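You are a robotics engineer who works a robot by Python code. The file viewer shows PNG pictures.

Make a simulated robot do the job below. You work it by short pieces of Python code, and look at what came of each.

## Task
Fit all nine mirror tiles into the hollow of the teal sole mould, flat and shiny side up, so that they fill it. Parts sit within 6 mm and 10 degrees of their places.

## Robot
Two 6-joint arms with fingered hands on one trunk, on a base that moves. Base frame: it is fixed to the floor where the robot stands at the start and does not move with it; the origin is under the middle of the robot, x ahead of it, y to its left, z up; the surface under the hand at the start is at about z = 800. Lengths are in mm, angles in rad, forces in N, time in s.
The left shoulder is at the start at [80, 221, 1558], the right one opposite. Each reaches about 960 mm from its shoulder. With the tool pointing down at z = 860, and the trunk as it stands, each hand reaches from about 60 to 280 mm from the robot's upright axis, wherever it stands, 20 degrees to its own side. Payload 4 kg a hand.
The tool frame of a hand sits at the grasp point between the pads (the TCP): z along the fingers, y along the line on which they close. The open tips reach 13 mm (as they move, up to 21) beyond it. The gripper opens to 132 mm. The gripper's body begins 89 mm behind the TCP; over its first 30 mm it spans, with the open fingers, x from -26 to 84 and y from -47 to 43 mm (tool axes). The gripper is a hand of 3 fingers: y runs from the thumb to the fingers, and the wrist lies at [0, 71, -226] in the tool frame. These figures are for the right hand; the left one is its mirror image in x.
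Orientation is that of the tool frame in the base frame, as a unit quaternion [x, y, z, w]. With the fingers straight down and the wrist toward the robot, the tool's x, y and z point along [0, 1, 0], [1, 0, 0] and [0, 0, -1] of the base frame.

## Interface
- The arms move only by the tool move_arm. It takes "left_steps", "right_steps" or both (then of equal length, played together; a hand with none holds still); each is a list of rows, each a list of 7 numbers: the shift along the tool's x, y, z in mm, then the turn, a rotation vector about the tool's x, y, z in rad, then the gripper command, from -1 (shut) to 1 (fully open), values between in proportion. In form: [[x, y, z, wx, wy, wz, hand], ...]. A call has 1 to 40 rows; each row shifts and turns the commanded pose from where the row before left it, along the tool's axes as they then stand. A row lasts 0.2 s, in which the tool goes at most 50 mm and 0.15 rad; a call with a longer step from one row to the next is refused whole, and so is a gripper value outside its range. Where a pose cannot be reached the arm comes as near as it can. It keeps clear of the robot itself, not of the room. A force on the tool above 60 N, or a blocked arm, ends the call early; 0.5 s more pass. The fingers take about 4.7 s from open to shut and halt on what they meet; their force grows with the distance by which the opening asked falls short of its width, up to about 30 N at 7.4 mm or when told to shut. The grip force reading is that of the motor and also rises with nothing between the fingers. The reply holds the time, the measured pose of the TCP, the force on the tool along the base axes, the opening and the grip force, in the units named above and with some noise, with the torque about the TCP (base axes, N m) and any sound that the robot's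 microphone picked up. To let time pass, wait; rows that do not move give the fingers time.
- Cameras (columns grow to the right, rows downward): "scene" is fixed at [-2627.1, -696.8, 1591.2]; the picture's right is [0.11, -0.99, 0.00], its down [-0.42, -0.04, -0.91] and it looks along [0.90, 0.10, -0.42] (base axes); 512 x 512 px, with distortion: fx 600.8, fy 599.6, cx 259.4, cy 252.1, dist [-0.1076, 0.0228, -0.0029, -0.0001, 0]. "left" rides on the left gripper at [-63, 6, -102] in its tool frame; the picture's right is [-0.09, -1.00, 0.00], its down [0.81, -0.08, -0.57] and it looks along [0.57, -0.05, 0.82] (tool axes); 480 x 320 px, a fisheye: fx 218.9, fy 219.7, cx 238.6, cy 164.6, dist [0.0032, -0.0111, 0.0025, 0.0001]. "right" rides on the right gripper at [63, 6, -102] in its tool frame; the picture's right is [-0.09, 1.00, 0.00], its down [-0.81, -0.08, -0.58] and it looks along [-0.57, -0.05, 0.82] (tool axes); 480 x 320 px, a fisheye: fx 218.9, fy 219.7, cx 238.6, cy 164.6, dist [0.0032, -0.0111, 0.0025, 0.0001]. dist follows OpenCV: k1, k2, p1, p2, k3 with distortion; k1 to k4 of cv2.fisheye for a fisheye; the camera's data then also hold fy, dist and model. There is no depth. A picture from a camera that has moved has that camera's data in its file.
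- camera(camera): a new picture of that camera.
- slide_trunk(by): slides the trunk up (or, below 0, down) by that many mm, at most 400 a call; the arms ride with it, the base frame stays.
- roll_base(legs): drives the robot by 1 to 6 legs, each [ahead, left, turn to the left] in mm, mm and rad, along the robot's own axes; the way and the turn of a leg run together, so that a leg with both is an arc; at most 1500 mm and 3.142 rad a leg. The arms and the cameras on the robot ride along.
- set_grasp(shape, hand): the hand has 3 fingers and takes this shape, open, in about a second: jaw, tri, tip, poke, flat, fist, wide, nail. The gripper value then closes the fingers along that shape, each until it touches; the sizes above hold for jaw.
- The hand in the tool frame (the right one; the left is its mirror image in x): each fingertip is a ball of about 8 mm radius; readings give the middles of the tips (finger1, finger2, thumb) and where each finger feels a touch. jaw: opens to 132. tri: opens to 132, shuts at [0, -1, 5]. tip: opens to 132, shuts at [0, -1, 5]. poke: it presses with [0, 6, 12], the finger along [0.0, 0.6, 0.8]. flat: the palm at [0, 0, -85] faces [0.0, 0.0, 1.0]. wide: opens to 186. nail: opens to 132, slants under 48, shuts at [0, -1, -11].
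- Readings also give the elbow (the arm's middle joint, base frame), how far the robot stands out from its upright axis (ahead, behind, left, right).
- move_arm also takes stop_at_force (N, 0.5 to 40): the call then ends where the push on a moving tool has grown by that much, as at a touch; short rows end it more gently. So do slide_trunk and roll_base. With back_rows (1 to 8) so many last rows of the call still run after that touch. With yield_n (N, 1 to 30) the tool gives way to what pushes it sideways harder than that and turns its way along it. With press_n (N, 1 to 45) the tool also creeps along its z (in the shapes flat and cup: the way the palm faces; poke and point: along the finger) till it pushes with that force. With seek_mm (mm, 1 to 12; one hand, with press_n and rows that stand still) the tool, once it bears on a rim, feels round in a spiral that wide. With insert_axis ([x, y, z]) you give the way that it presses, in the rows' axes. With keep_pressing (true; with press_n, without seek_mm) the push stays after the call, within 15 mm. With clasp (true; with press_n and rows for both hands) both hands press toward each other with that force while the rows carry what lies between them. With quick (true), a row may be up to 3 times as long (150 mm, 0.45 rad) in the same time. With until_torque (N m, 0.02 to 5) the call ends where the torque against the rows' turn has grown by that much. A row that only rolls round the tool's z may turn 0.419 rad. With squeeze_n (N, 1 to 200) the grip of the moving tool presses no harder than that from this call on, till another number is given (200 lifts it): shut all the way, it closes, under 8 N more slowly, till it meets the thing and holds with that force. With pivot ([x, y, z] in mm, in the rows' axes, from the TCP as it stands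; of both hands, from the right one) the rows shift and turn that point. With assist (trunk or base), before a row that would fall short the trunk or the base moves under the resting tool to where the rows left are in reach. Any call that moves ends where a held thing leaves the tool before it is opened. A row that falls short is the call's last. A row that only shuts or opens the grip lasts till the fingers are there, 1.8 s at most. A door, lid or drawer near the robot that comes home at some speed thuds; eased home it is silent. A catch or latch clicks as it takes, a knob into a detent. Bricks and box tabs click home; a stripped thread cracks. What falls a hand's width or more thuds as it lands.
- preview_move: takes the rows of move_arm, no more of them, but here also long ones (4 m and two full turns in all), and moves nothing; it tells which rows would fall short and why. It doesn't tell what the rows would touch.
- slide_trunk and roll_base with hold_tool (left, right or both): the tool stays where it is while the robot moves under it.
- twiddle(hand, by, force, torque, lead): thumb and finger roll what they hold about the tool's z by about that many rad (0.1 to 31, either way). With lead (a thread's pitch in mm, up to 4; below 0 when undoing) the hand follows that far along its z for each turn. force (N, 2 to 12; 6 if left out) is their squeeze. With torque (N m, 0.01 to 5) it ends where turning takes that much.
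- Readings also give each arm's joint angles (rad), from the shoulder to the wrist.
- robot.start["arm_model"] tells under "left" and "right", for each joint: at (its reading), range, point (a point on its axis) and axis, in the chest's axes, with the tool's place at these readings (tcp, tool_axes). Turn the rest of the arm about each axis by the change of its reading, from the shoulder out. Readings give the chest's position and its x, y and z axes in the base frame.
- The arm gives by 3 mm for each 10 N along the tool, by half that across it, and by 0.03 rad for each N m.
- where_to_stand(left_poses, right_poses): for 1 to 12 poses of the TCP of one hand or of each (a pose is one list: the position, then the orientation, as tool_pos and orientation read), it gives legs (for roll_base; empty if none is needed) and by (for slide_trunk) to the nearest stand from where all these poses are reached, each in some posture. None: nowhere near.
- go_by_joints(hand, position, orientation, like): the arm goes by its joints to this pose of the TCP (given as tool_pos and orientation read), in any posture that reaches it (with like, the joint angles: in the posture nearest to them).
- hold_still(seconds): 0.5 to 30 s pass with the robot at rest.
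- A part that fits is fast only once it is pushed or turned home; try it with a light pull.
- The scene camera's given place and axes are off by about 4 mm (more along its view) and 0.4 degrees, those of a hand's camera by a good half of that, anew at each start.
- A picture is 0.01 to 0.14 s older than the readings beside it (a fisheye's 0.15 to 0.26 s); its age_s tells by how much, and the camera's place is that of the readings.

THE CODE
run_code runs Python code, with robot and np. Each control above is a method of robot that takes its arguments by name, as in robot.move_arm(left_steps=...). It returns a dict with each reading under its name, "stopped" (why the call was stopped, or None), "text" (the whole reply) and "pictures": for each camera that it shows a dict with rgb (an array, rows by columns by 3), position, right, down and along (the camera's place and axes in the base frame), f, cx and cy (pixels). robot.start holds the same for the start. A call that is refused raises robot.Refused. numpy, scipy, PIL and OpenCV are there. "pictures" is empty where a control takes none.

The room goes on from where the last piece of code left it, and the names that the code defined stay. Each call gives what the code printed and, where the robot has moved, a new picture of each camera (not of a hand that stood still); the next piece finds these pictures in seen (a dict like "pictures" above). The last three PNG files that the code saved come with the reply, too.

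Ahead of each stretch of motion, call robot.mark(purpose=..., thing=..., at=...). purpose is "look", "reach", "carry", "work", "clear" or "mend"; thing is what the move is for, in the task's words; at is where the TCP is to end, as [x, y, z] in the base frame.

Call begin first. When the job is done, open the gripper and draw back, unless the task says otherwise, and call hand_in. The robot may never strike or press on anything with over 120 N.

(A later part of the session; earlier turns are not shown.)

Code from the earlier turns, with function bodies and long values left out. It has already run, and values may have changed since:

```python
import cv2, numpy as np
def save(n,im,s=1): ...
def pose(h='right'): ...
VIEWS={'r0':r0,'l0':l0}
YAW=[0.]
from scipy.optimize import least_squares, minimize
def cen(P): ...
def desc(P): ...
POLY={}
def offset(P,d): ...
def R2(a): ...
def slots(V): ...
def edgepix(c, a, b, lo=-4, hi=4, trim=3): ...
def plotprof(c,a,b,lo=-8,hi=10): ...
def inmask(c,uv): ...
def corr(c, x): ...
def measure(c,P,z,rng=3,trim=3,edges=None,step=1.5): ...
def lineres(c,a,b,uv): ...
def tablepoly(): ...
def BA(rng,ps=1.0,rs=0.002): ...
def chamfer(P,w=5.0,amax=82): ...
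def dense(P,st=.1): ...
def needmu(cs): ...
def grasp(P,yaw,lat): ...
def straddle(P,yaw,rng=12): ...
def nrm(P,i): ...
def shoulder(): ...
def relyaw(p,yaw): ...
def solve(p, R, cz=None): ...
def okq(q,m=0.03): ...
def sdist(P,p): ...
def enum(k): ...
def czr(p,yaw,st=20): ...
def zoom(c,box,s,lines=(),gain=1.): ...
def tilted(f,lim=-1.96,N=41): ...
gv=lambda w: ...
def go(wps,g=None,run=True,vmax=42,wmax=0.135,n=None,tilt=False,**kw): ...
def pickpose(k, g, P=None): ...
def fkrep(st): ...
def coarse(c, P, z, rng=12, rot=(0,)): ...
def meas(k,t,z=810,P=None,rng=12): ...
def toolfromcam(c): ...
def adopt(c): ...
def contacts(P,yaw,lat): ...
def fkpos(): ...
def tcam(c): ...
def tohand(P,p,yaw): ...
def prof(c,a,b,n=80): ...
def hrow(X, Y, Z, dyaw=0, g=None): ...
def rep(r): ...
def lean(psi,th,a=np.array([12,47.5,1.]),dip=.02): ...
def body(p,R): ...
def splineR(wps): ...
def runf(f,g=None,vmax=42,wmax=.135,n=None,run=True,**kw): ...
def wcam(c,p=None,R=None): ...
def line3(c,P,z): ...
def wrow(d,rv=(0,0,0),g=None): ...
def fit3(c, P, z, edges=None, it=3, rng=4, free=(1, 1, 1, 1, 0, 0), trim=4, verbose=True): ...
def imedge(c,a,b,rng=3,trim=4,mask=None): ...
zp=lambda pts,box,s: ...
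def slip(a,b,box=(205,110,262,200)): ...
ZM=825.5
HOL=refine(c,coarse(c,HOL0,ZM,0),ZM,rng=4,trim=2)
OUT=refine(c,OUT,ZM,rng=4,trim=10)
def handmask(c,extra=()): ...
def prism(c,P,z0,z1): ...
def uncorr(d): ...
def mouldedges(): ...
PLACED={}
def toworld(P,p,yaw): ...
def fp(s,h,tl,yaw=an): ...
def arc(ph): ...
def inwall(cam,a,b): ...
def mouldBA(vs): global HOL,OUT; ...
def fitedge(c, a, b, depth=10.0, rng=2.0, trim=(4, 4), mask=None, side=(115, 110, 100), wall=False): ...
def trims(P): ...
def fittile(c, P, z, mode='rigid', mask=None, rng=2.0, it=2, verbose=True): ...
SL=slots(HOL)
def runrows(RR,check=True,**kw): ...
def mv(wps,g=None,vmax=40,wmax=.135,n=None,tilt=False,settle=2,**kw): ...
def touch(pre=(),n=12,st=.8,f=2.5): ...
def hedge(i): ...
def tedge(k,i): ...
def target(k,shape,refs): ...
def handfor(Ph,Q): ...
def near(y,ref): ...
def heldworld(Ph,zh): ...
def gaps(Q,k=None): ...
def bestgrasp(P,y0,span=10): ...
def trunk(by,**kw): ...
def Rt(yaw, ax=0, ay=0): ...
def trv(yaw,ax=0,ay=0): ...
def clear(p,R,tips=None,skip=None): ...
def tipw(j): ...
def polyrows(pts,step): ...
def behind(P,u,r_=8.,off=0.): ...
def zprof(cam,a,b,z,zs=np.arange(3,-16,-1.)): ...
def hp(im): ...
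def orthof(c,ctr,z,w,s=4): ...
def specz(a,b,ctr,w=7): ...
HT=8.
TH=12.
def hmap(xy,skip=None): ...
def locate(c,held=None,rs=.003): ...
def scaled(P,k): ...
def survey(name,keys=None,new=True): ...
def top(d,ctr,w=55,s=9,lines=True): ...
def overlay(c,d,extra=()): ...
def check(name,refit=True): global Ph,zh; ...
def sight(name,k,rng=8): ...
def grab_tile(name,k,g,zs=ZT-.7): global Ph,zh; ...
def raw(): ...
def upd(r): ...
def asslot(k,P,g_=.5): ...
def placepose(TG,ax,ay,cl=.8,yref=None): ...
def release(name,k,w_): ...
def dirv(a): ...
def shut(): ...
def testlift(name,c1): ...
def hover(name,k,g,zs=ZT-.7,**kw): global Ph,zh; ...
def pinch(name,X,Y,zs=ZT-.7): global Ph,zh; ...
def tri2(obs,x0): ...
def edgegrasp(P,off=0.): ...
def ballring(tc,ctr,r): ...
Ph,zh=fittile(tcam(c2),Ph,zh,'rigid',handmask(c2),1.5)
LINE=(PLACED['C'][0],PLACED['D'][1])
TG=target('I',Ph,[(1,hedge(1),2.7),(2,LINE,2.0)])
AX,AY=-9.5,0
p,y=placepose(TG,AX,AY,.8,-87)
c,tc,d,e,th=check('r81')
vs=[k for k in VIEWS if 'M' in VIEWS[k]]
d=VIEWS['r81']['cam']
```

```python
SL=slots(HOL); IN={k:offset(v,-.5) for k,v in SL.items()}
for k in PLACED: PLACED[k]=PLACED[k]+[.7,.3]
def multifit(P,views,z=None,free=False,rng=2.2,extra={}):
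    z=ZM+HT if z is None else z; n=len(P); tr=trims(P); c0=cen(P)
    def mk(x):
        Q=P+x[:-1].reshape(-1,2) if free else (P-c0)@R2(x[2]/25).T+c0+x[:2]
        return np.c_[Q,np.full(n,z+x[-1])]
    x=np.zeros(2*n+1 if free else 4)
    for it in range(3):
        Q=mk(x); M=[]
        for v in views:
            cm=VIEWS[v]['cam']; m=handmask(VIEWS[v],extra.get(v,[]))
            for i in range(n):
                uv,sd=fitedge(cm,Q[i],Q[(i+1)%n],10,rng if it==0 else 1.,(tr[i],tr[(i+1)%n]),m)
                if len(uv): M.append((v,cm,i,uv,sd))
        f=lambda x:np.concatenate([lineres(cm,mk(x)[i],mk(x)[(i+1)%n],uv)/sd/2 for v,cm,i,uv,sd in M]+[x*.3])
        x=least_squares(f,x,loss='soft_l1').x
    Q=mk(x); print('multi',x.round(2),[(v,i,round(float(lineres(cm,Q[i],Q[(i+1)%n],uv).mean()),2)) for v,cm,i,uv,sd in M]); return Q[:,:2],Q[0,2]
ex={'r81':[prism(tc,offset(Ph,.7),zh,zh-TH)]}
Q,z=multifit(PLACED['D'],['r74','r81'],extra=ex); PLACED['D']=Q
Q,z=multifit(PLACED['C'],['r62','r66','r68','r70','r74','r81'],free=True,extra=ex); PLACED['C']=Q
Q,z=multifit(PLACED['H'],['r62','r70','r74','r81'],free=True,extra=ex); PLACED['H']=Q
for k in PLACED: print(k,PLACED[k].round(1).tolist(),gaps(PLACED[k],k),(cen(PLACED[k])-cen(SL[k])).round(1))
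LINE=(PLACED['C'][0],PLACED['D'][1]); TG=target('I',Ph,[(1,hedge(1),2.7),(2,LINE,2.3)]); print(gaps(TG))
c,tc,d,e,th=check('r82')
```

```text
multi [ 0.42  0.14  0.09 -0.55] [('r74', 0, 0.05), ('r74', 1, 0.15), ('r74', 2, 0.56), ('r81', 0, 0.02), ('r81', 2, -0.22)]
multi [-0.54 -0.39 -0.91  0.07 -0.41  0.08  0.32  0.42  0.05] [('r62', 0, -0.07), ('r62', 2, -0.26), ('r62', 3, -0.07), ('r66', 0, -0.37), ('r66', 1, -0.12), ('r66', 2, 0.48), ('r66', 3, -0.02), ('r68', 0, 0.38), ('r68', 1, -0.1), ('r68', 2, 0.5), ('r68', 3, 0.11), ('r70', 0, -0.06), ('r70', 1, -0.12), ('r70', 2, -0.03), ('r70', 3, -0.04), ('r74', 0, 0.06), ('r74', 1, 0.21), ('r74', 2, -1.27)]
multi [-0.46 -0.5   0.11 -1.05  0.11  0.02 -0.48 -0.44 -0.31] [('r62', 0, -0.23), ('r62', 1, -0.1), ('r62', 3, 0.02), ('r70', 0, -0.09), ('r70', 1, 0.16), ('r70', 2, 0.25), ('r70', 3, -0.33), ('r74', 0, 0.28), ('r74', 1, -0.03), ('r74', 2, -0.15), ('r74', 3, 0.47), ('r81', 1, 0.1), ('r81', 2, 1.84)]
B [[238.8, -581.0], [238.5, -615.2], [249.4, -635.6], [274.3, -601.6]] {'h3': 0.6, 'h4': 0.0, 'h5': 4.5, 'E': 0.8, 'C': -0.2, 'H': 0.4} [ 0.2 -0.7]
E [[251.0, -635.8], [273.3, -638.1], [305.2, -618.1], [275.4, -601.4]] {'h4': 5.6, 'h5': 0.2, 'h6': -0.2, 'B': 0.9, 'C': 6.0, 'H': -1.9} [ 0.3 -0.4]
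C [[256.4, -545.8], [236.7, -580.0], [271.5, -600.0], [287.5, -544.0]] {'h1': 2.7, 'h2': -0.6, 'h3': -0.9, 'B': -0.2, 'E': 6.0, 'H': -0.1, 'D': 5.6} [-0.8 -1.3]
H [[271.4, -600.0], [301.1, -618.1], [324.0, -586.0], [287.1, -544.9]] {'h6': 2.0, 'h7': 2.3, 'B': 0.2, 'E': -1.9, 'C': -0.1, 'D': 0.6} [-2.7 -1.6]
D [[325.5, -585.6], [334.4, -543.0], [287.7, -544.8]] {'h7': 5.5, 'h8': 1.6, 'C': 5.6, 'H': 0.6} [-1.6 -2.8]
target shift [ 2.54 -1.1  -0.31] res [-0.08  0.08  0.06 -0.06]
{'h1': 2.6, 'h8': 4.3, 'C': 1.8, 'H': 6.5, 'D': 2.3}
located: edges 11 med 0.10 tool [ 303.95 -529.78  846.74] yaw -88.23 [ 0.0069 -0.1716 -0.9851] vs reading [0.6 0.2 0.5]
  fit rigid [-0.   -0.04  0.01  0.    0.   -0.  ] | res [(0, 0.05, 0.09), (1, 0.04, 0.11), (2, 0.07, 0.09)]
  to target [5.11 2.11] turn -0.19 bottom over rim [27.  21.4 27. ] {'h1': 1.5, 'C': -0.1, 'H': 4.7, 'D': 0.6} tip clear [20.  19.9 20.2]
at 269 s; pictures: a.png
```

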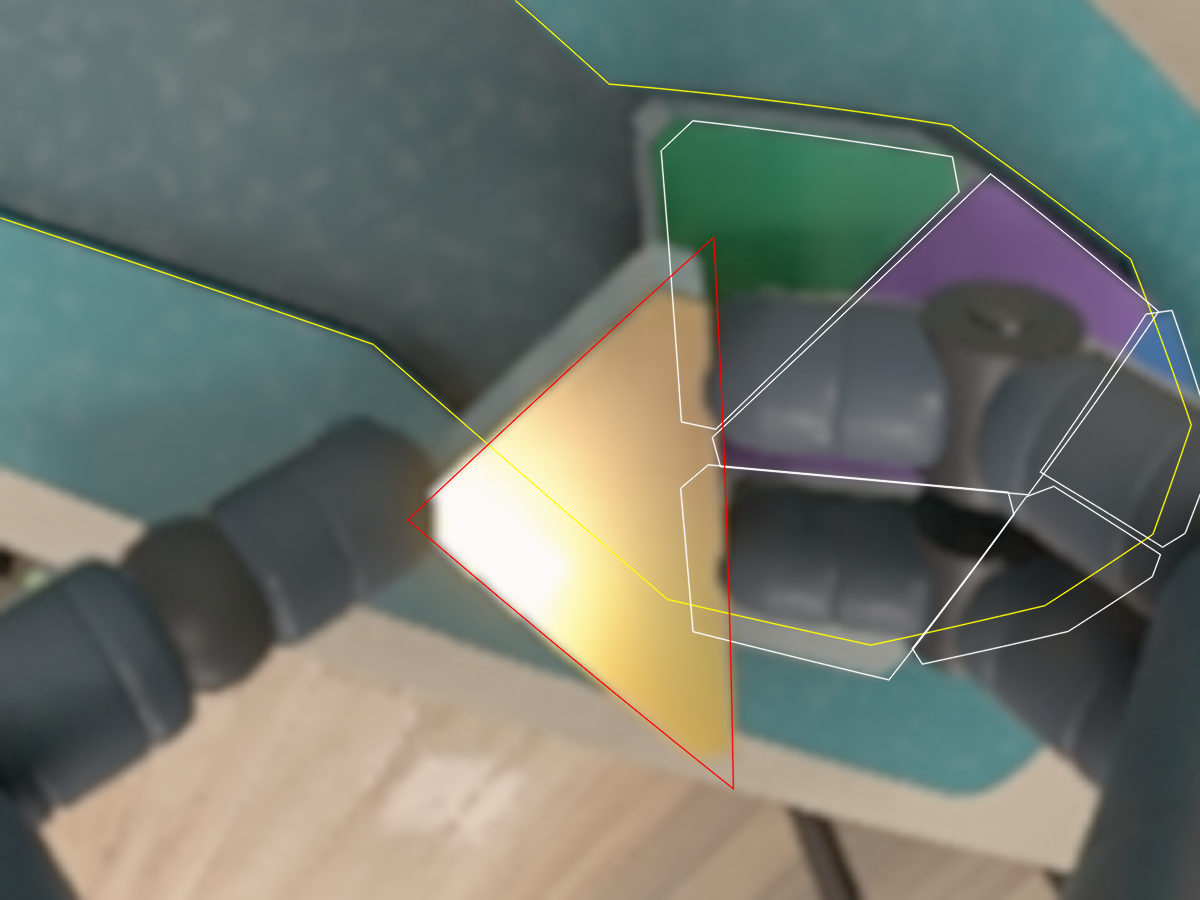

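```python
TG=target('I',Ph,[(1,hedge(1),2.7),(2,LINE,2.7)]); print(gaps(TG))
p,y=placepose(TG,AX,AY,.6,-87)
mv([((p[0],p[1],p[2]+7),y,trv(y,AX,AY)),((p[0],p[1],p[2]),y,trv(y,AX,AY))],vmax=3.5,stop_at_force=3)
c,tc,d,e,th=check('r83')
```

```text
target shift [ 3.12 -0.68 -0.31] res [-0.08  0.08  0.06 -0.06]
{'h1': 2.6, 'h8': 3.9, 'h9': 4.2, 'C': 2.2, 'H': 6.9, 'D': 2.7}
place [ 309.6 -527.2  827.5] yaw -88.4 tip clear [0.6 0.6 1.1] corner heights [7.7 2.3 7.8]
t 271.6 stopped: None | pos [ 313.4 -526.7  827.8] yaw -88.7 z [ 0.004 -0.161 -0.987] F [-0.5, -0.6, -0.3] open 27.6 grip 5.8 chest [91.2, -51.3, 1557.2]
  tips [[12.0, 21.3, -11.1], [-11.6, 21.3, -11.1], [-0.2, -22.2, -12.1]] touch [[11.0, 13.9, -11.8], [-12.5, 14.9, -10.7], [-1.7, -16.3, -11.9]] fk [ 313.5 -526.7 -727.9] []
located: edges 10 med 0.08 tool [ 311.47 -527.9   828.53] yaw -88.71 [ 0.0025 -0.1637 -0.9865] vs reading [-1.9 -1.2  0.7]
  fit rigid [-0.08  0.07 -0.15  0.    0.   -0.  ] | res [(0, 0.04, 0.09), (1, 0.04, 0.1), (2, 0.12, 0.09)]
  to target [-1.89  0.55] turn 0.62 bottom over rim [8.6 3.3 8.8] {'h1': 4.0, 'h8': 2.1, 'h9': 2.1, 'C': 1.9, 'H': 6.6, 'D': 1.9} tip clear [1.6 1.6 2.4]
at 272 s; pictures: scene, right, a.png
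```

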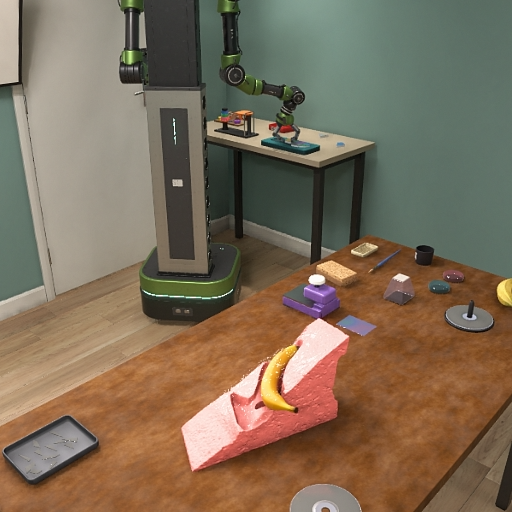

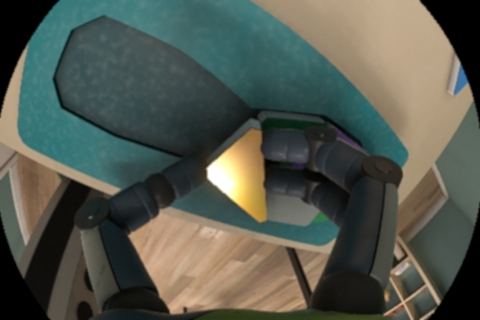

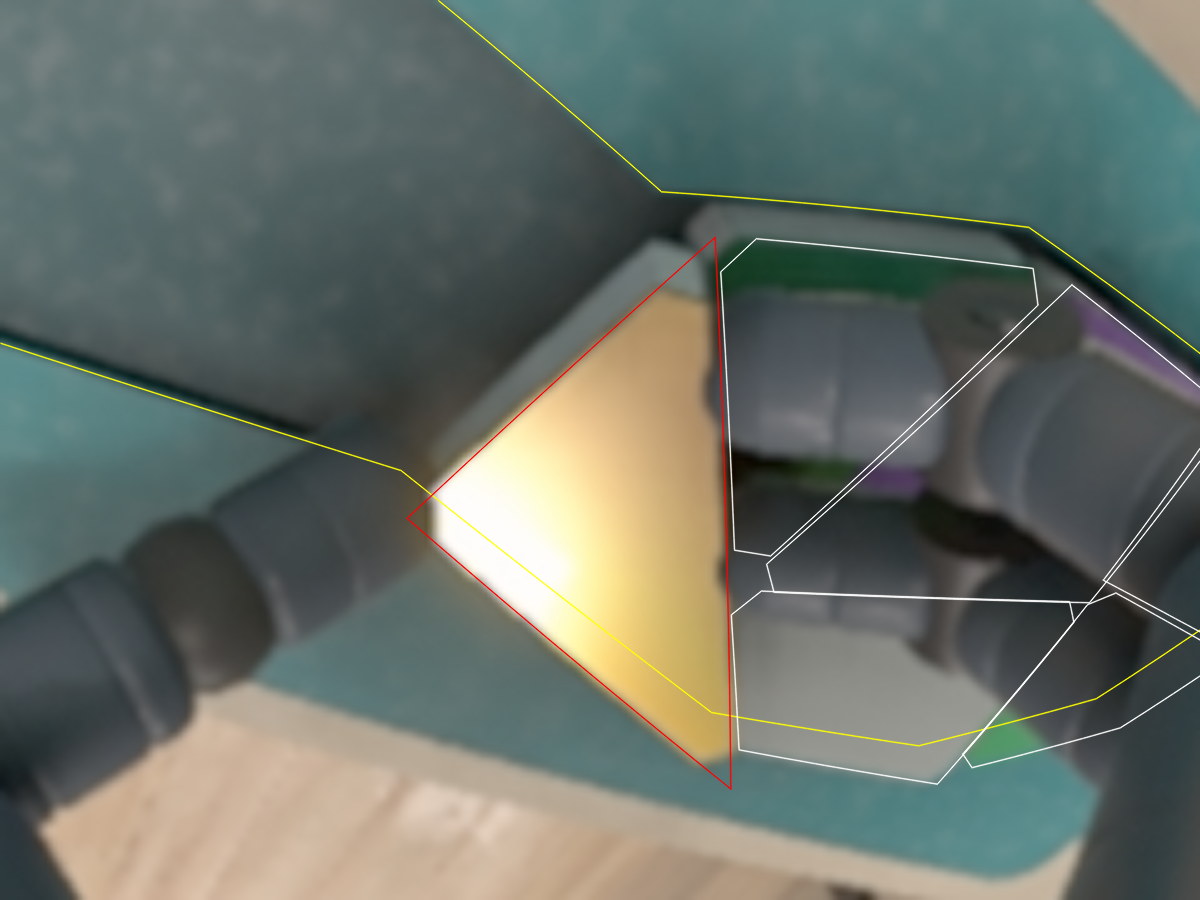

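```python
runrows([wrow([-.75,.3,-.45],[0,0,.005])]*2+[wrow([0,0,0])]*2,stop_at_force=2)
c,tc,d,e,th=check('r84')
G_=gaps(heldworld(Ph,zh-10)[:,:2])
if min(G_.values())>1.4:
    robot.mark(purpose='clear',thing='gold triangular mirror tile',at=pose()[0].round(1).tolist())
    c,d=release('r85','I',34)
```

```text
t 272.6 stopped: None | pos [ 313.1 -525.8  826.5] yaw -88.3 z [ 0.002 -0.164 -0.987] F [-0.7, 0.6, 0.1] open 27.6 grip 4.8 chest [91.2, -51.3, 1557.2]
  tips [[12.0, 21.3, -11.1], [-11.6, 21.3, -11.1], [-0.2, -22.2, -12.1]] touch [[11.0, 14.4, -11.1], [-11.7, 14.8, -11.2], [-1.3, -16.5, -11.9]] fk [ 312.2 -525.5 -729.2] []
located: edges 10 med 0.08 tool [ 310.73 -526.68  826.93] yaw -88.15 [ 0.0027 -0.163  -0.9866] vs reading [-2.4 -0.9  0.4]
  fit rigid [ 0.06 -0.06  0.12  0.    0.   -0.  ] | res [(0, 0.08, 0.09), (1, 0.11, 0.1), (2, 0.13, 0.11)]
  to target [-1.13 -0.53] turn -0.20 bottom over rim [7.  1.8 7.3] {'h0': 3.4, 'h1': 3.0, 'h8': 3.2, 'h9': 3.7, 'C': 2.7, 'H': 7.5, 'D': 3.4} tip clear [-0.1 -0.   0.8]
t 273.8 stopped: None | pos [ 313.1 -525.9  826.7] yaw -88.3 z [ 0.002 -0.164 -0.987] F [-0.3, 0.7, -0.1] open 33.0 grip 0.0 chest [91.1, -51.3, 1557.2]
  tips [[13.0, 24.7, -10.4], [-12.3, 24.1, -11.1], [0.0, -26.0, -12.0]] touch [None, None, [-2.8, -24.7, -2.4]] fk [ 312.1 -525.3 -729.2] []
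located: edges 10 med 0.08 tool [ 310.53 -526.7   826.98] yaw -88.17 [ 0.0027 -0.1632 -0.9866] vs reading [-2.6 -0.8  0.3]
  fit rigid [ 0.16 -0.02 -0.77 -0.   -0.   -0.  ] | res [(0, -0.02, 0.1), (1, -0.02, 0.08), (2, -0.57, 0.23)]
{'h0': 3.8, 'h1': 2.0, 'h8': 2.8, 'h9': 2.8, 'C': 3.8, 'D': 2.8} [1.7 1. ] tip clear [-0.2  0.5 -0.1]
at 274 s; pictures: scene, right, a.png
```

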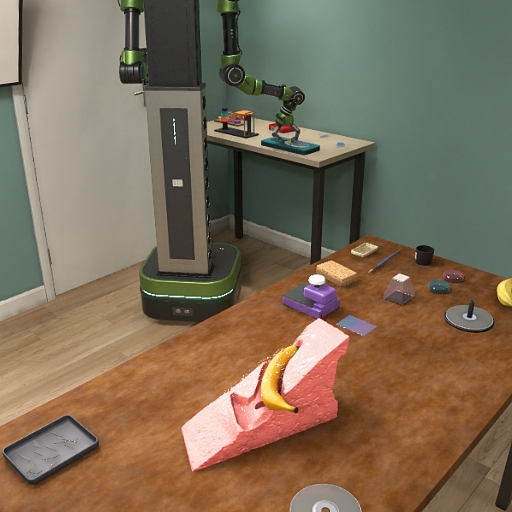

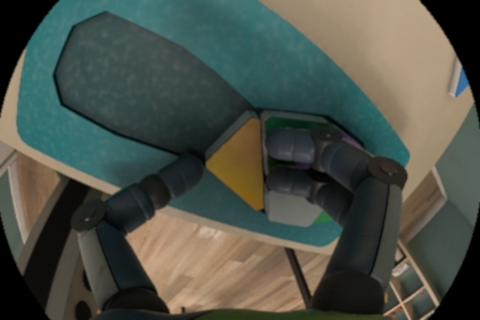

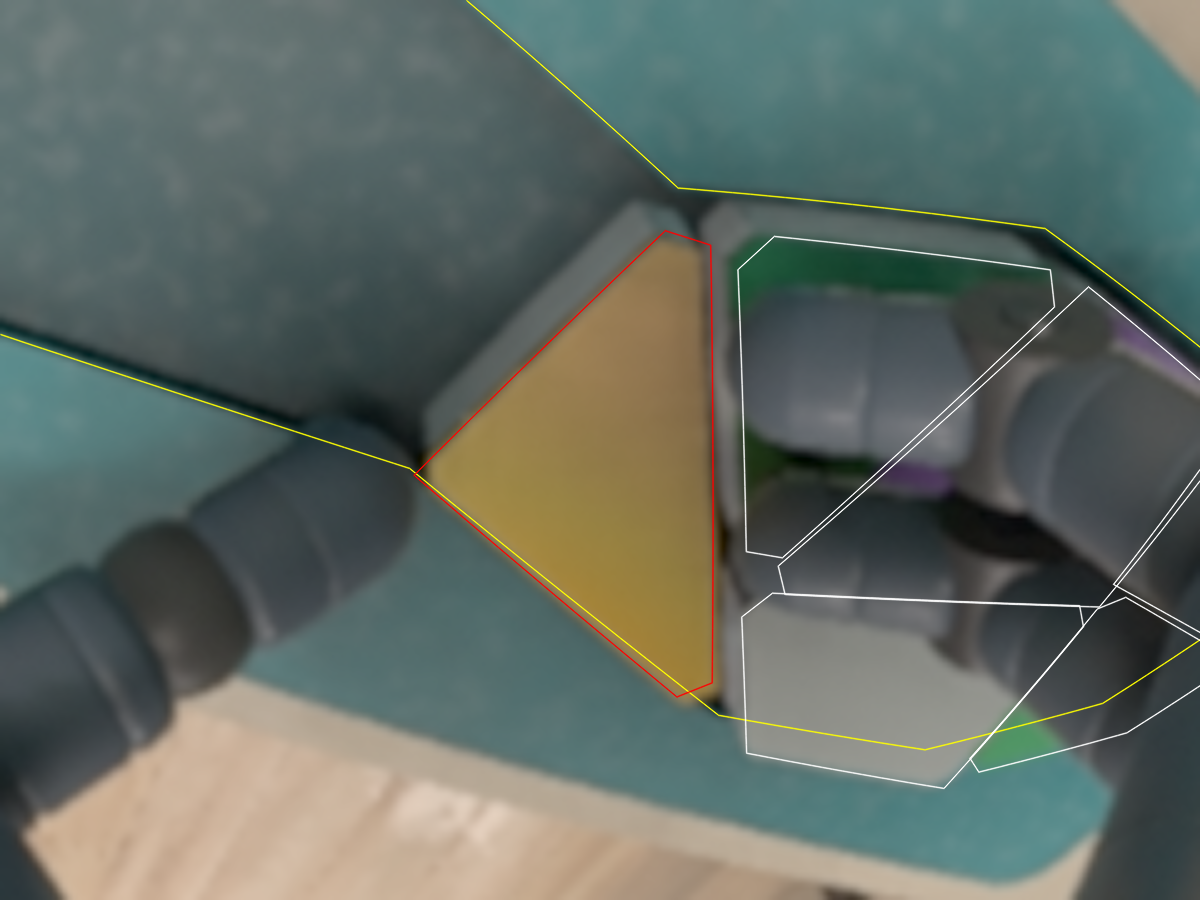

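```python
def info(k,g):
    t,y=pickpose(k,g); s=np.r_[g['tcp'],823]
    print(k,'yaw',round(g['yaw']),'w %.1f mu %.2f lat %.1f dif %.1f'%(g['w'],g['mu'],g['lat'],g['dif']),'pick',t.round(),'rel %d'%relyaw(np.r_[t,800],y)[0],czr(np.r_[t,798],y,10),czr(np.r_[t,850],y,10),'| place rel %d'%relyaw(s,g['yaw'])[0],czr(s,g['yaw'],10),czr(s+[0,0,16],g['yaw'],10))
info('G',bestgrasp(IN['G'],-24,12))
for lat in (-4,0,4): info('G',grasp(IN['G'],21,lat))
info('G',bestgrasp(IN['G'],-165,12))
for yy,lat in ((-99,0),(-99,3),(-99,-3)): info('A',grasp(IN['A'],yy,lat))
info('A',straddle(IN['A'],81,16)); info('A',straddle(IN['A'],70,16))
info('F',bestgrasp(IN['F'],23,12)); info('F',bestgrasp(IN['F'],-97,12))
for k in 'GAF': print(k,SL[k].round(1).tolist(),desc(SL[k]),'|',desc(POLY[k]))
```

```text
[(-36, 0.3), (-34, 0.26), (-32, 0.2), (-30, 0.16), (-28, 0.11), (-26, 0.06), (-24, 0.02), (-22, 0.08), (-20, 0.05), (-18, 0.07), (-16, 0.17), (-14, 0.3), (-12, 0.48)]
{'yaw': np.float64(-24.0), 'tcp': array([ 329.38, -512.69]), 'w': np.float64(44.29), 'mu': np.float64(0.02), 'lat': np.float64(-8.5)}
G yaw -24 w 44.3 mu 0.02 lat -8.5 dif -0.0 pick [ 375. -796.] rel 106 (1145, 1485) (1165, 1535) | place rel 32 (1545, 1585) (1555, 1585)
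G yaw 21 w 36.4 mu 0.38 lat -4.0 dif 0.1 pick [ 373. -793.] rel 151 (1145, 1535) (1145, 1585) | place rel 76 (1415, 1585) (1435, 1585)
G yaw 21 w 38.0 mu 0.38 lat 0.0 dif 0.1 pick [ 369. -793.] rel 152 (1145, 1535) (1145, 1585) | place rel 76 (1415, 1585) (1435, 1585)
G yaw 21 w 39.6 mu 0.37 lat 4.0 dif 0.1 pick [ 365. -793.] rel 152 (1145, 1535) (1145, 1585) | place rel 76 (1415, 1585) (1435, 1585)
[(-177, 0.32), (-175, 0.25), (-173, 0.2), (-171, 0.15), (-169, 0.09), (-167, 0.05), (-165, 0.02), (-163, 0.05), (-161, 0.12), (-159, 0.16), (-157, 0.22), (-155, 0.26), (-153, 0.31)]
{'yaw': np.float64(-165.0), 'tcp': array([ 330.52, -502.97]), 'w': np.float64(34.4), 'mu': np.float64(0.02), 'lat': np.float64(-2.3)}
G yaw -165 w 34.4 mu 0.02 lat -2.3 dif -0.1 pick [ 367. -791.] rel -33 (1375, 1385) (1425, 1435) | place rel -110 (1265, 1585) (1275, 1585)
A yaw -99 w 33.9 mu 0.07 lat 0.0 dif 0.0 pick [699.   1.] rel -166 (1145, 1505) (1145, 1555) | place rel -57 (1485, 1585) (1505, 1585)
A yaw -99 w 34.3 mu 0.02 lat 3.0 dif 0.0 pick [701.  -1.] rel -166 (1145, 1505) (1145, 1555) | place rel -57 (1485, 1585) (1505, 1585)
A yaw -99 w 33.5 mu 0.08 lat -3.0 dif 0.0 pick [697.   3.] rel -166 (1145, 1505) (1145, 1555) | place rel -56 (1485, 1585) (1505, 1585)
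A yaw 81 w 31.9 mu 0.26 lat 2.5 dif -0.0 pick [697.   2.] rel 13 None None | place rel 123 (1225, 1585) (1235, 1585)
A yaw 70 w 31.4 mu 0.13 lat 1.5 dif -0.0 pick [697.   1.] rel 2 None None | place rel 112 (1255, 1585) (1265, 1585)
[(11, 0.27), (13, 0.21), (15, 0.16), (17, 0.1), (19, 0.06), (21, 0.01), (23, 0.05), (25, 0.11), (27, 0.16), (29, 0.21), (31, 0.26), (33, 0.31), (35, 0.37)]
{'yaw': np.float64(21.0), 'tcp': array([ 365.8 , -484.82]), 'w': np.float64(43.5), 'mu': np.float64(0.01), 'lat': np.float64(0.1)}
F yaw 21 w 43.5 mu 0.01 lat 0.1 dif -0.2 pick [ 549. -695.] rel -153 (1145, 1525) (1145, 1575) | place rel 68 (1445, 1585) (1465, 1585)
[(-109, 0.22), (-107, 0.17), (-105, 0.12), (-103, 0.06), (-101, 0.02), (-99, 0.05), (-97, 0.09), (-95, 0.14), (-93, 0.19), (-91, 0.24), (-89, 0.29), (-87, 0.35), (-85, 0.38)]
{'yaw': np.float64(-101.0), 'tcp': array([ 362.95, -489.05]), 'w': np.float64(43.34), 'mu': np.float64(0.02), 'lat': np.float64(0.5)}
F yaw -101 w 43.3 mu 0.02 lat 0.5 dif 0.0 pick [ 554. -694.] rel 84 (1225, 1435) (1275, 1485) | place rel -52 (1495, 1585) (1515, 1585)
G [[333.6, -462.2], [307.0, -506.8], [336.7, -539.0], [356.1, -521.5]] <52> 52.0 <106> 43.8 <91> 26.1 <111> 63.4  area 1864 | <53> 51.0 <106> 42.0 <91> 27.7 <110> 60.5  area 1816
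A [[398.0, -472.4], [397.0, -452.8], [376.3, -433.8], [358.6, -433.5], [333.6, -462.2]] <78> 19.6 <136> 28.1 <138> 17.8 <130> 38.0 <58> 65.1  area 1582 | <82> 17.4 <133> 27.3 <142> 16.6 <126> 38.0 <57> 61.8  area 1448
F [[333.6, -462.2], [356.1, -521.5], [369.0, -509.8], [398.0, -472.4]] <60> 63.4 <69> 17.4 <170> 47.3 <61> 65.1  area 1866 | <60> 59.6 <69> 14.3 <171> 46.3 <61> 61.7  area 1641
at 274 s; pictures: none, as the robot has not moved
```

```python
gG=straddle(IN['G'],-24,16); t,y=pickpose('G',gG); y=near(y,38); print(t,y)
raw(); p=pose()[0]; y0=YAW[0]
robot.mark(purpose='reach',thing='large blue mirror tile',at=[round(t[0],1),round(t[1],1),799.])
mv([(p+[0,1.5,16],y0,trv(y0,AX,0)),((322,-575,885),y0+25,trv(y0,AX,0)),((t[0],t[1]+2,930),y)],g=gv(50),tilt=True)
trunk(-83)
c,w,P=sight('r86','G',10)
```

```text
[ 375.26874751 -796.43311417] 38.32662576690998
tilt max 0.12 ends 0.0 0.0
t 279.1 stopped: None | pos [ 374.8 -793.8  931.2] yaw 38.6 z [-0.005  0.004 -1.   ] F [0.2, 0.6, 0.6] open 49.7 grip 0.1 chest [90.4, -52.4, 1557.9]
  tips [[11.9, 32.4, -10.6], [-12.1, 33.1, -10.0], [0.6, -34.6, -11.0]] touch None fk [ 373.5 -791.4 -624.1] []
t 280.6 stopped: None | pos [ 374.7 -792.7  847.9] yaw 38.6 z [-0.004  0.002 -1.   ] F [-0.2, -0.2, 0.2] open 49.7 grip 0.1 chest [92.0, -53.0, 1475.0]
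  tips [[11.9, 32.4, -10.6], [-12.1, 33.1, -10.0], [0.6, -34.6, -11.0]] touch None fk [ 373.5 -790.8 -623.7] []
  fit rigid [-1.    0.25 -0.44 -0.   -0.    0.  ] | res [(0, -1.13, 0.12), (1, -0.34, 0.1), (2, -0.12, 0.1), (3, -0.83, 0.09)]
  fit free <54> 49.4 <106> 40.8 <91> 27.2 <109> 58.9  area 1726 | res [(0, -0.0, 0.12), (1, -0.0, 0.09), (2, -0.0, 0.1), (3, -0.0, 0.09)]
  slot     <52> 52.0 <106> 43.8 <91> 26.1 <111> 63.4  area 1864
at 281 s; pictures: scene, right, left, a.png
```

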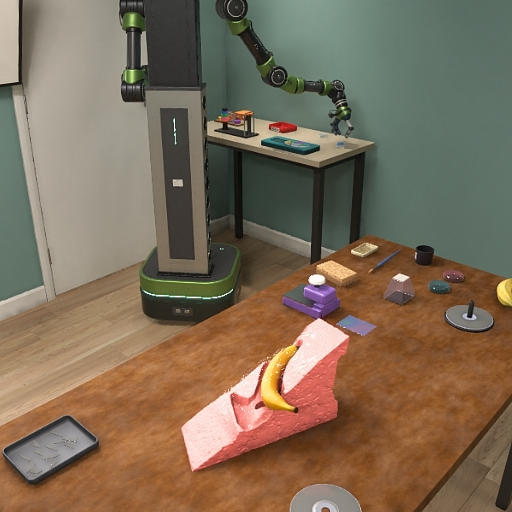

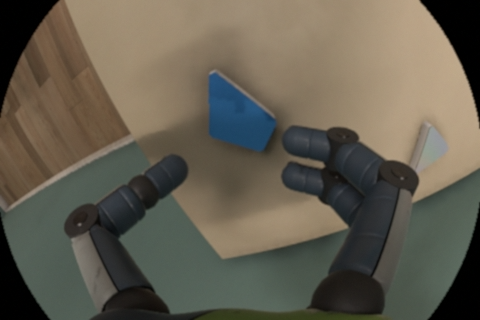

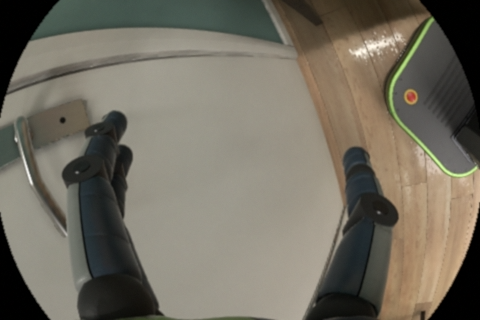

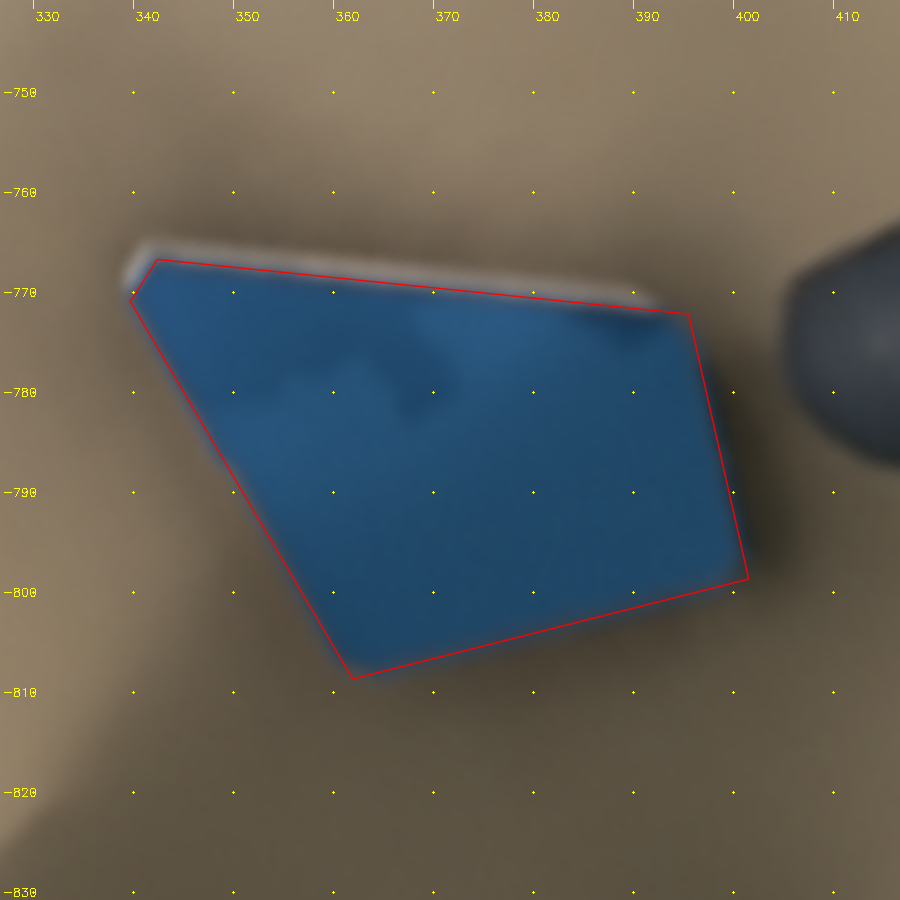

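```python
for yy in (28,30,32,34,36,38):
    g=straddle(P,yy,16); e0=(P[0]-P[1])/np.linalg.norm(P[0]-P[1]); print(yy,'mu %.2f w %.1f lat %.1f'%(g['mu'],g['w'],g['lat']),'thumb from corner %.1f'%((g['balls'][2]-P[1])@e0),czr(np.r_[g['tcp'],797],yy,5))
```

```text
28 mu 0.23 w 43.7 lat -3.8 thumb from corner 12.2 (1175, 1480)
30 mu 0.19 w 43.4 lat -4.4 thumb from corner 10.6 (1165, 1480)
32 mu 0.14 w 43.2 lat -5.0 thumb from corner 9.0 (1155, 1485)
34 mu 0.09 w 43.0 lat -5.5 thumb from corner 7.5 (1145, 1485)
36 mu 0.05 w 43.0 lat -6.1 thumb from corner 5.8 (1145, 1485)
38 mu 0.04 w 43.0 lat -6.6 thumb from corner 4.3 (1145, 1490)
at 281 s; pictures: none, as the robot has not moved
```

```python
g=straddle(P,33.5,16)
robot.mark(purpose='reach',thing='large blue mirror tile',at=[*g['tcp'].round(1).tolist(),799.])
X,Y=hover('r87','G',g,vmax=10)
```

```text
t 282.3 stopped: None | pos [ 376.8 -791.2  815.9] yaw 33.8 z [-0.002  0.001 -1.   ] F [0.6, 0.1, 0.5] open 49.7 grip 0.1 chest [91.8, -53.0, 1475.2]
  tips [[11.9, 32.4, -10.6], [-12.1, 33.1, -10.0], [0.6, -34.6, -11.0]] touch None fk [ 376.  -789.5 -654.9] []
  fit rigid [ 0.44  0.18  0.01  0.   -0.   -0.  ] | res [(0, 1.07, 0.13), (1, 0.61, 0.11), (2, 0.1, 0.1), (3, 0.21, 0.09)]
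  fit z [-0.19  1.04  0.02  1.71 -0.   -0.  ] | res [(0, -0.08, 0.14), (1, 0.12, 0.12), (2, -0.05, 0.1), (3, 0.03, 0.09)]
  left to go -0.3 -0.4
at 282 s; pictures: scene, right, a.png
```

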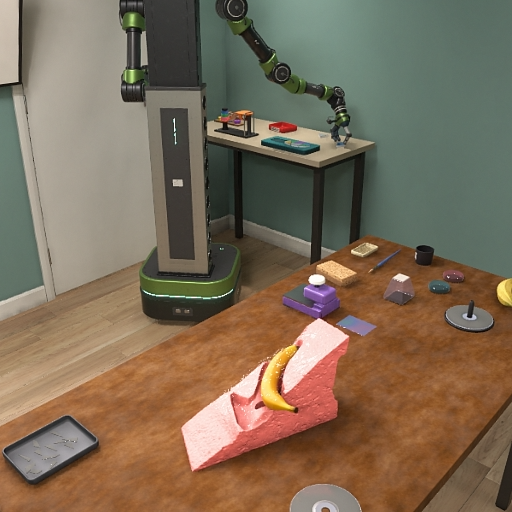

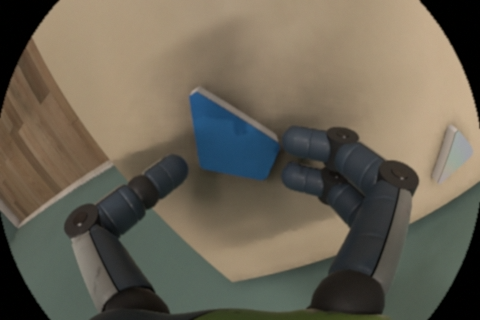

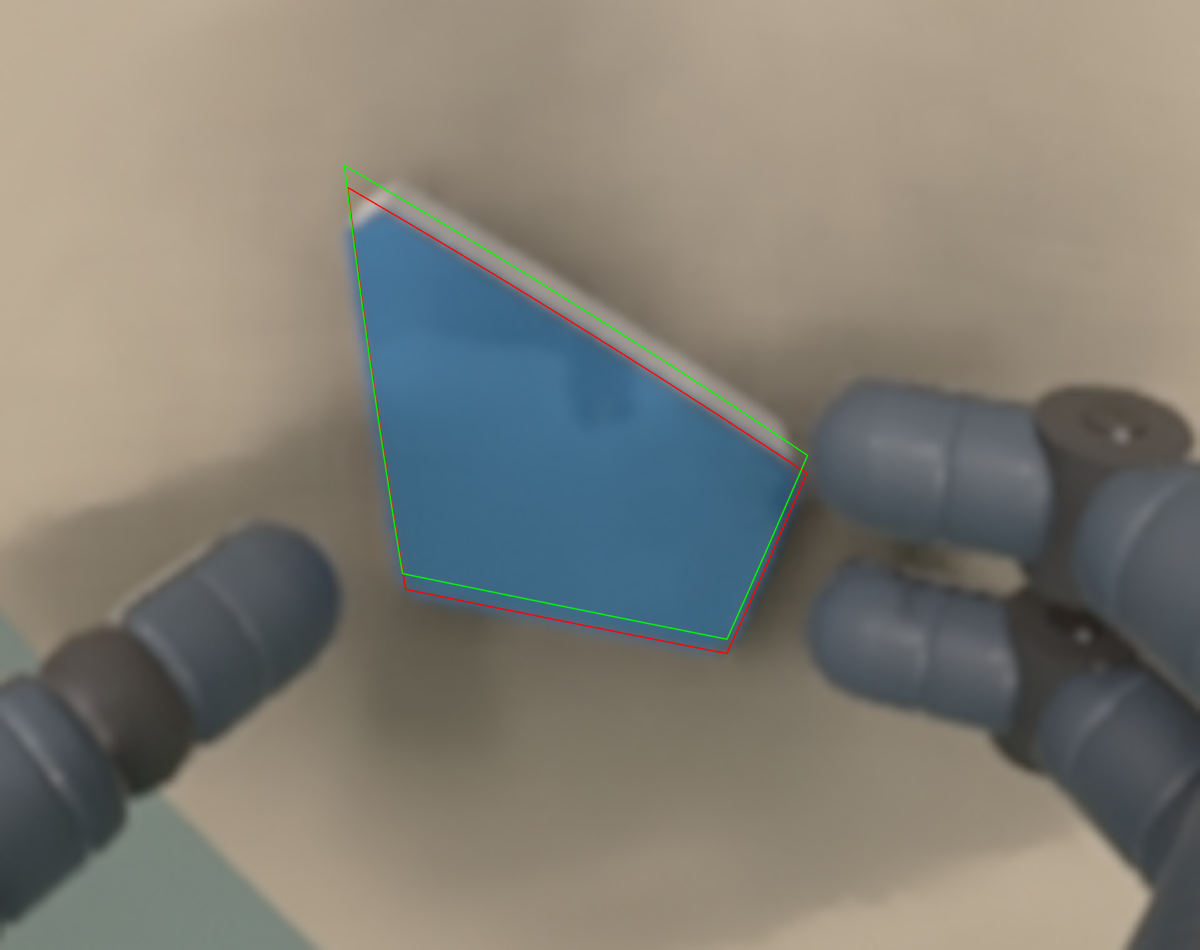

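```python
c=pinch('r87',-.6,0.)
```

```text
t 284.2 stopped: stopped in row 7 (right hand): the force on the tool changed by as much as was asked; the commanded pose now lies on the row's line, as far along as the tool got | pos [ 374.5 -790.2  799.6] yaw 33.8 z [-0.003 -0.001 -1.   ] F [-0.4, -0.8, 1.1] open 49.6 grip 0.1 chest [91.9, -53.0, 1475.1]
  tips [[11.9, 32.4, -10.6], [-12.1, 33.1, -10.0], [0.6, -34.6, -11.0]] touch [None, None, [1.2, -34.9, -0.5]] fk [ 375.1 -789.8 -671. ] []
t 286.6 stopped: None | pos [ 373.5 -791.7  798.8] yaw 33.4 z [ 0.002 -0.005 -1.   ] F [-0.7, -1.3, 3.5] open 39.1 grip 5.7 chest [91.7, -52.5, 1475.2]
  tips [[11.8, 26.1, -10.8], [-12.1, 29.6, -11.1], [0.3, -27.7, -12.6]] touch [[6.4, 21.3, -10.8], [-8.8, 23.4, -11.0], [0.8, -24.4, -6.4]] fk [ 375.2 -789.8 -673.2] []
  fit rigid [-0.22  0.32 -0.42  0.   -0.   -0.  ] | res [(0, 0.04, 0.09), (1, 0.32, 0.09), (3, 0.18, 0.08)]
  fit free <54> 49.8 <106> 40.6 <92> 27.5 <108> 59.0  area 1744 | res [(0, -0.0, 0.09), (1, 0.0, 0.09), (3, 0.0, 0.08)]
  tip distances [6.1, 8.8, 6.3]
at 287 s; pictures: scene, right, a.png
```

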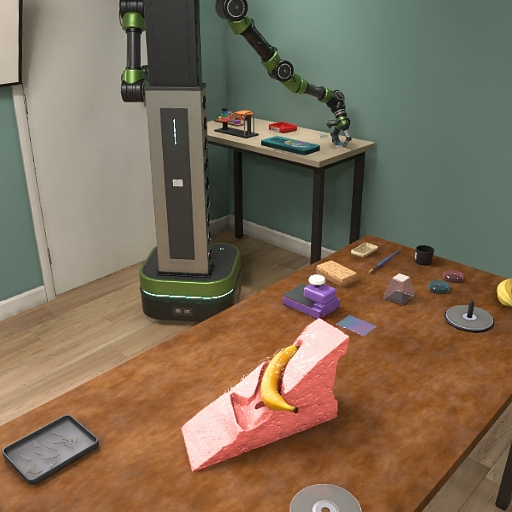

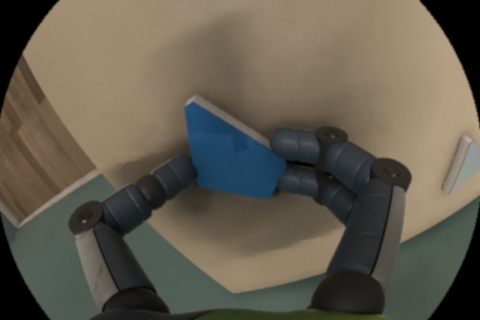

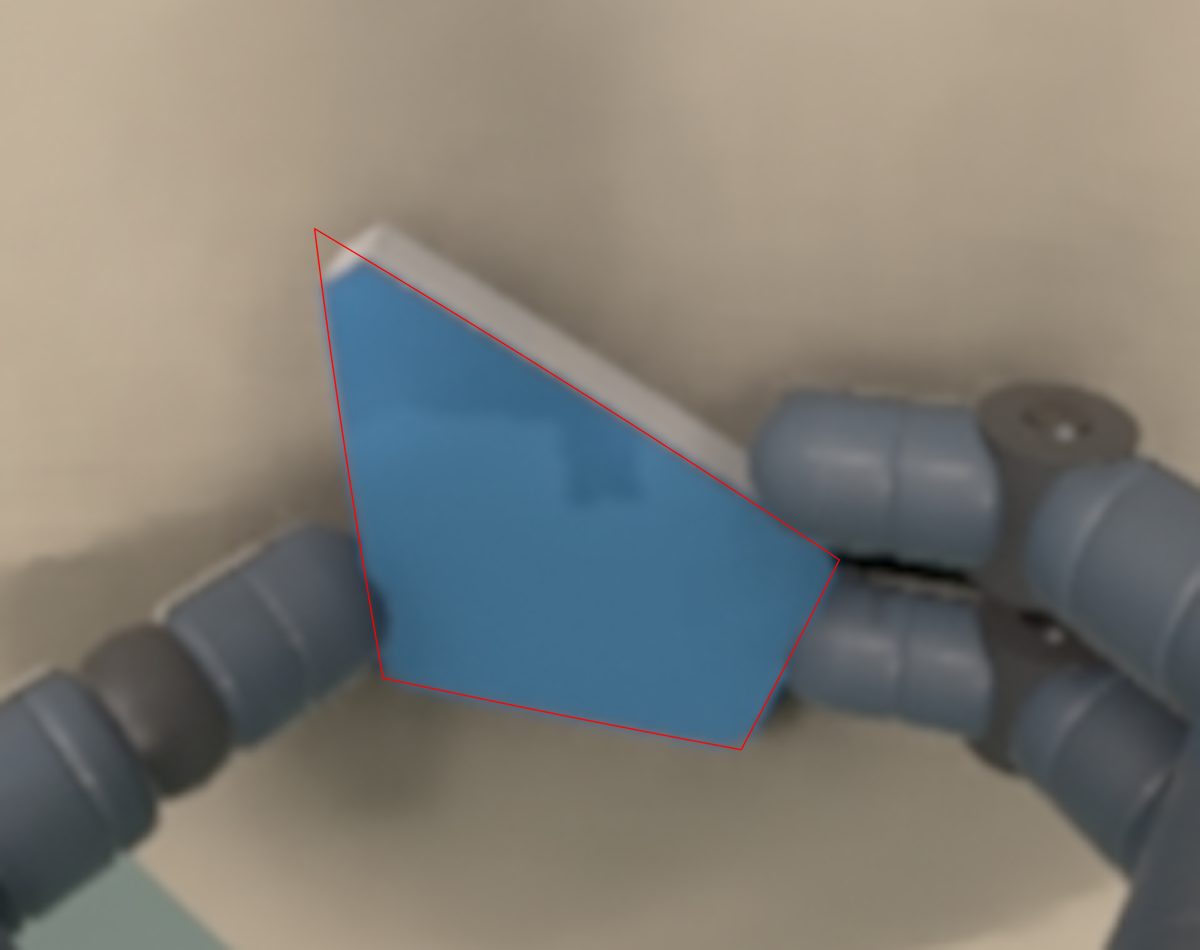

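```python
robot.mark(purpose='carry',thing='large blue mirror tile',at=[337.,-504.,823.])
c2=testlift('r88',c)
Ph,zh=fittile(tcam(c2),Ph,zh,'free',handmask(c2),1.5)
w_=HOL[9]+(HOL[10]-HOL[9])*.67; SL['G'][3]=w_; SL['F'][1]=w_; IN={k:offset(v,-.5) for k,v in SL.items()}; print(desc(SL['G']),desc(SL['F']))
TG=target('G',Ph,[(0,hedge(0),2.3),(2,hedge(9),2.3)]); print(gaps(TG))
TG=target('G',Ph,[(0,hedge(0),2.3),(2,hedge(9),2.3),(1,tedge('I',0),9)]); print(gaps(TG))
for ax,ay in [(0,0),(-2,0),(0,4),(0,6)]:
    p,y=placepose(TG,ax,ay,.6,-28); print([[cz for cz in range(1400,1590,10) if okq(solve(p+[0,0,dz],Rt(y,ax,ay),cz))][:1] for dz in (0,15,40)])
```

```text
t 287.7 stopped: None | pos [ 376.  -789.6  807.2] yaw 33.3 z [ 0.005 -0.003 -1.   ] F [0.9, 0.1, 0.0] open 38.7 grip 5.3 chest [91.8, -53.0, 1475.1]
  tips [[11.8, 26.1, -10.8], [-12.1, 29.6, -11.1], [0.3, -27.7, -12.6]] touch [[6.5, 21.7, -11.0], [-8.5, 23.2, -11.6], [0.0, -21.2, -11.0]] fk [ 375.8 -788.8 -662.9] []
  fit rigid [ 0.15  0.16  0.    0.   -0.   -0.  ] | res [(0, 0.03, 0.1), (1, 0.36, 0.12), (3, 0.11, 0.08)]
  fit free <54> 49.8 <106> 40.6 <92> 27.4 <108> 58.9  area 1741 | res [(0, -0.0, 0.1), (1, 0.0, 0.12), (3, 0.0, 0.08)]
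<54> 52.0 <106> 43.8 <91> 29.2 <109> 62.4  area 1954 <58> 62.4 <71> 14.4 <170> 47.3 <61> 65.1  area 1776
target shift [3.39 4.   0.1 ] res [-0.09  0.09  0.16 -0.16]
{'h0': 2.2, 'h9': 2.1, 'h14': 5.2, 'I': 3.3}
target shift [ 6.39  7.65 -0.14] res [ 0.9   0.65  1.01  0.46 -1.08  0.63]
{'h0': 2.9, 'h9': 2.8, 'h14': 2.7}
place [ 337.8 -502.5  822.9] yaw -26.9 tip clear [1.9 0.6 0.8] corner heights [1. 1. 1. 1.]
[[1550], [1560], []]
place [ 338.  -502.6  823.7] yaw -26.9 tip clear [3.6 2.4 0.6] corner heights [1.1 1.  2.3 2.7]
[[1540], [1560], [1580]]
place [ 337.6 -502.9  822.8] yaw -26.9 tip clear [0.9 1.3 0.6] corner heights [-2.1  1.4  2.3  0.6]
[[1550], [1560], []]
place [ 337.5 -503.   822.9] yaw -27.0 tip clear [0.6 1.8 0.7] corner heights [-3.5  1.7  3.2  0.5]
[[1540], [1560], [1580]]
at 288 s; pictures: scene, right, a.png
```

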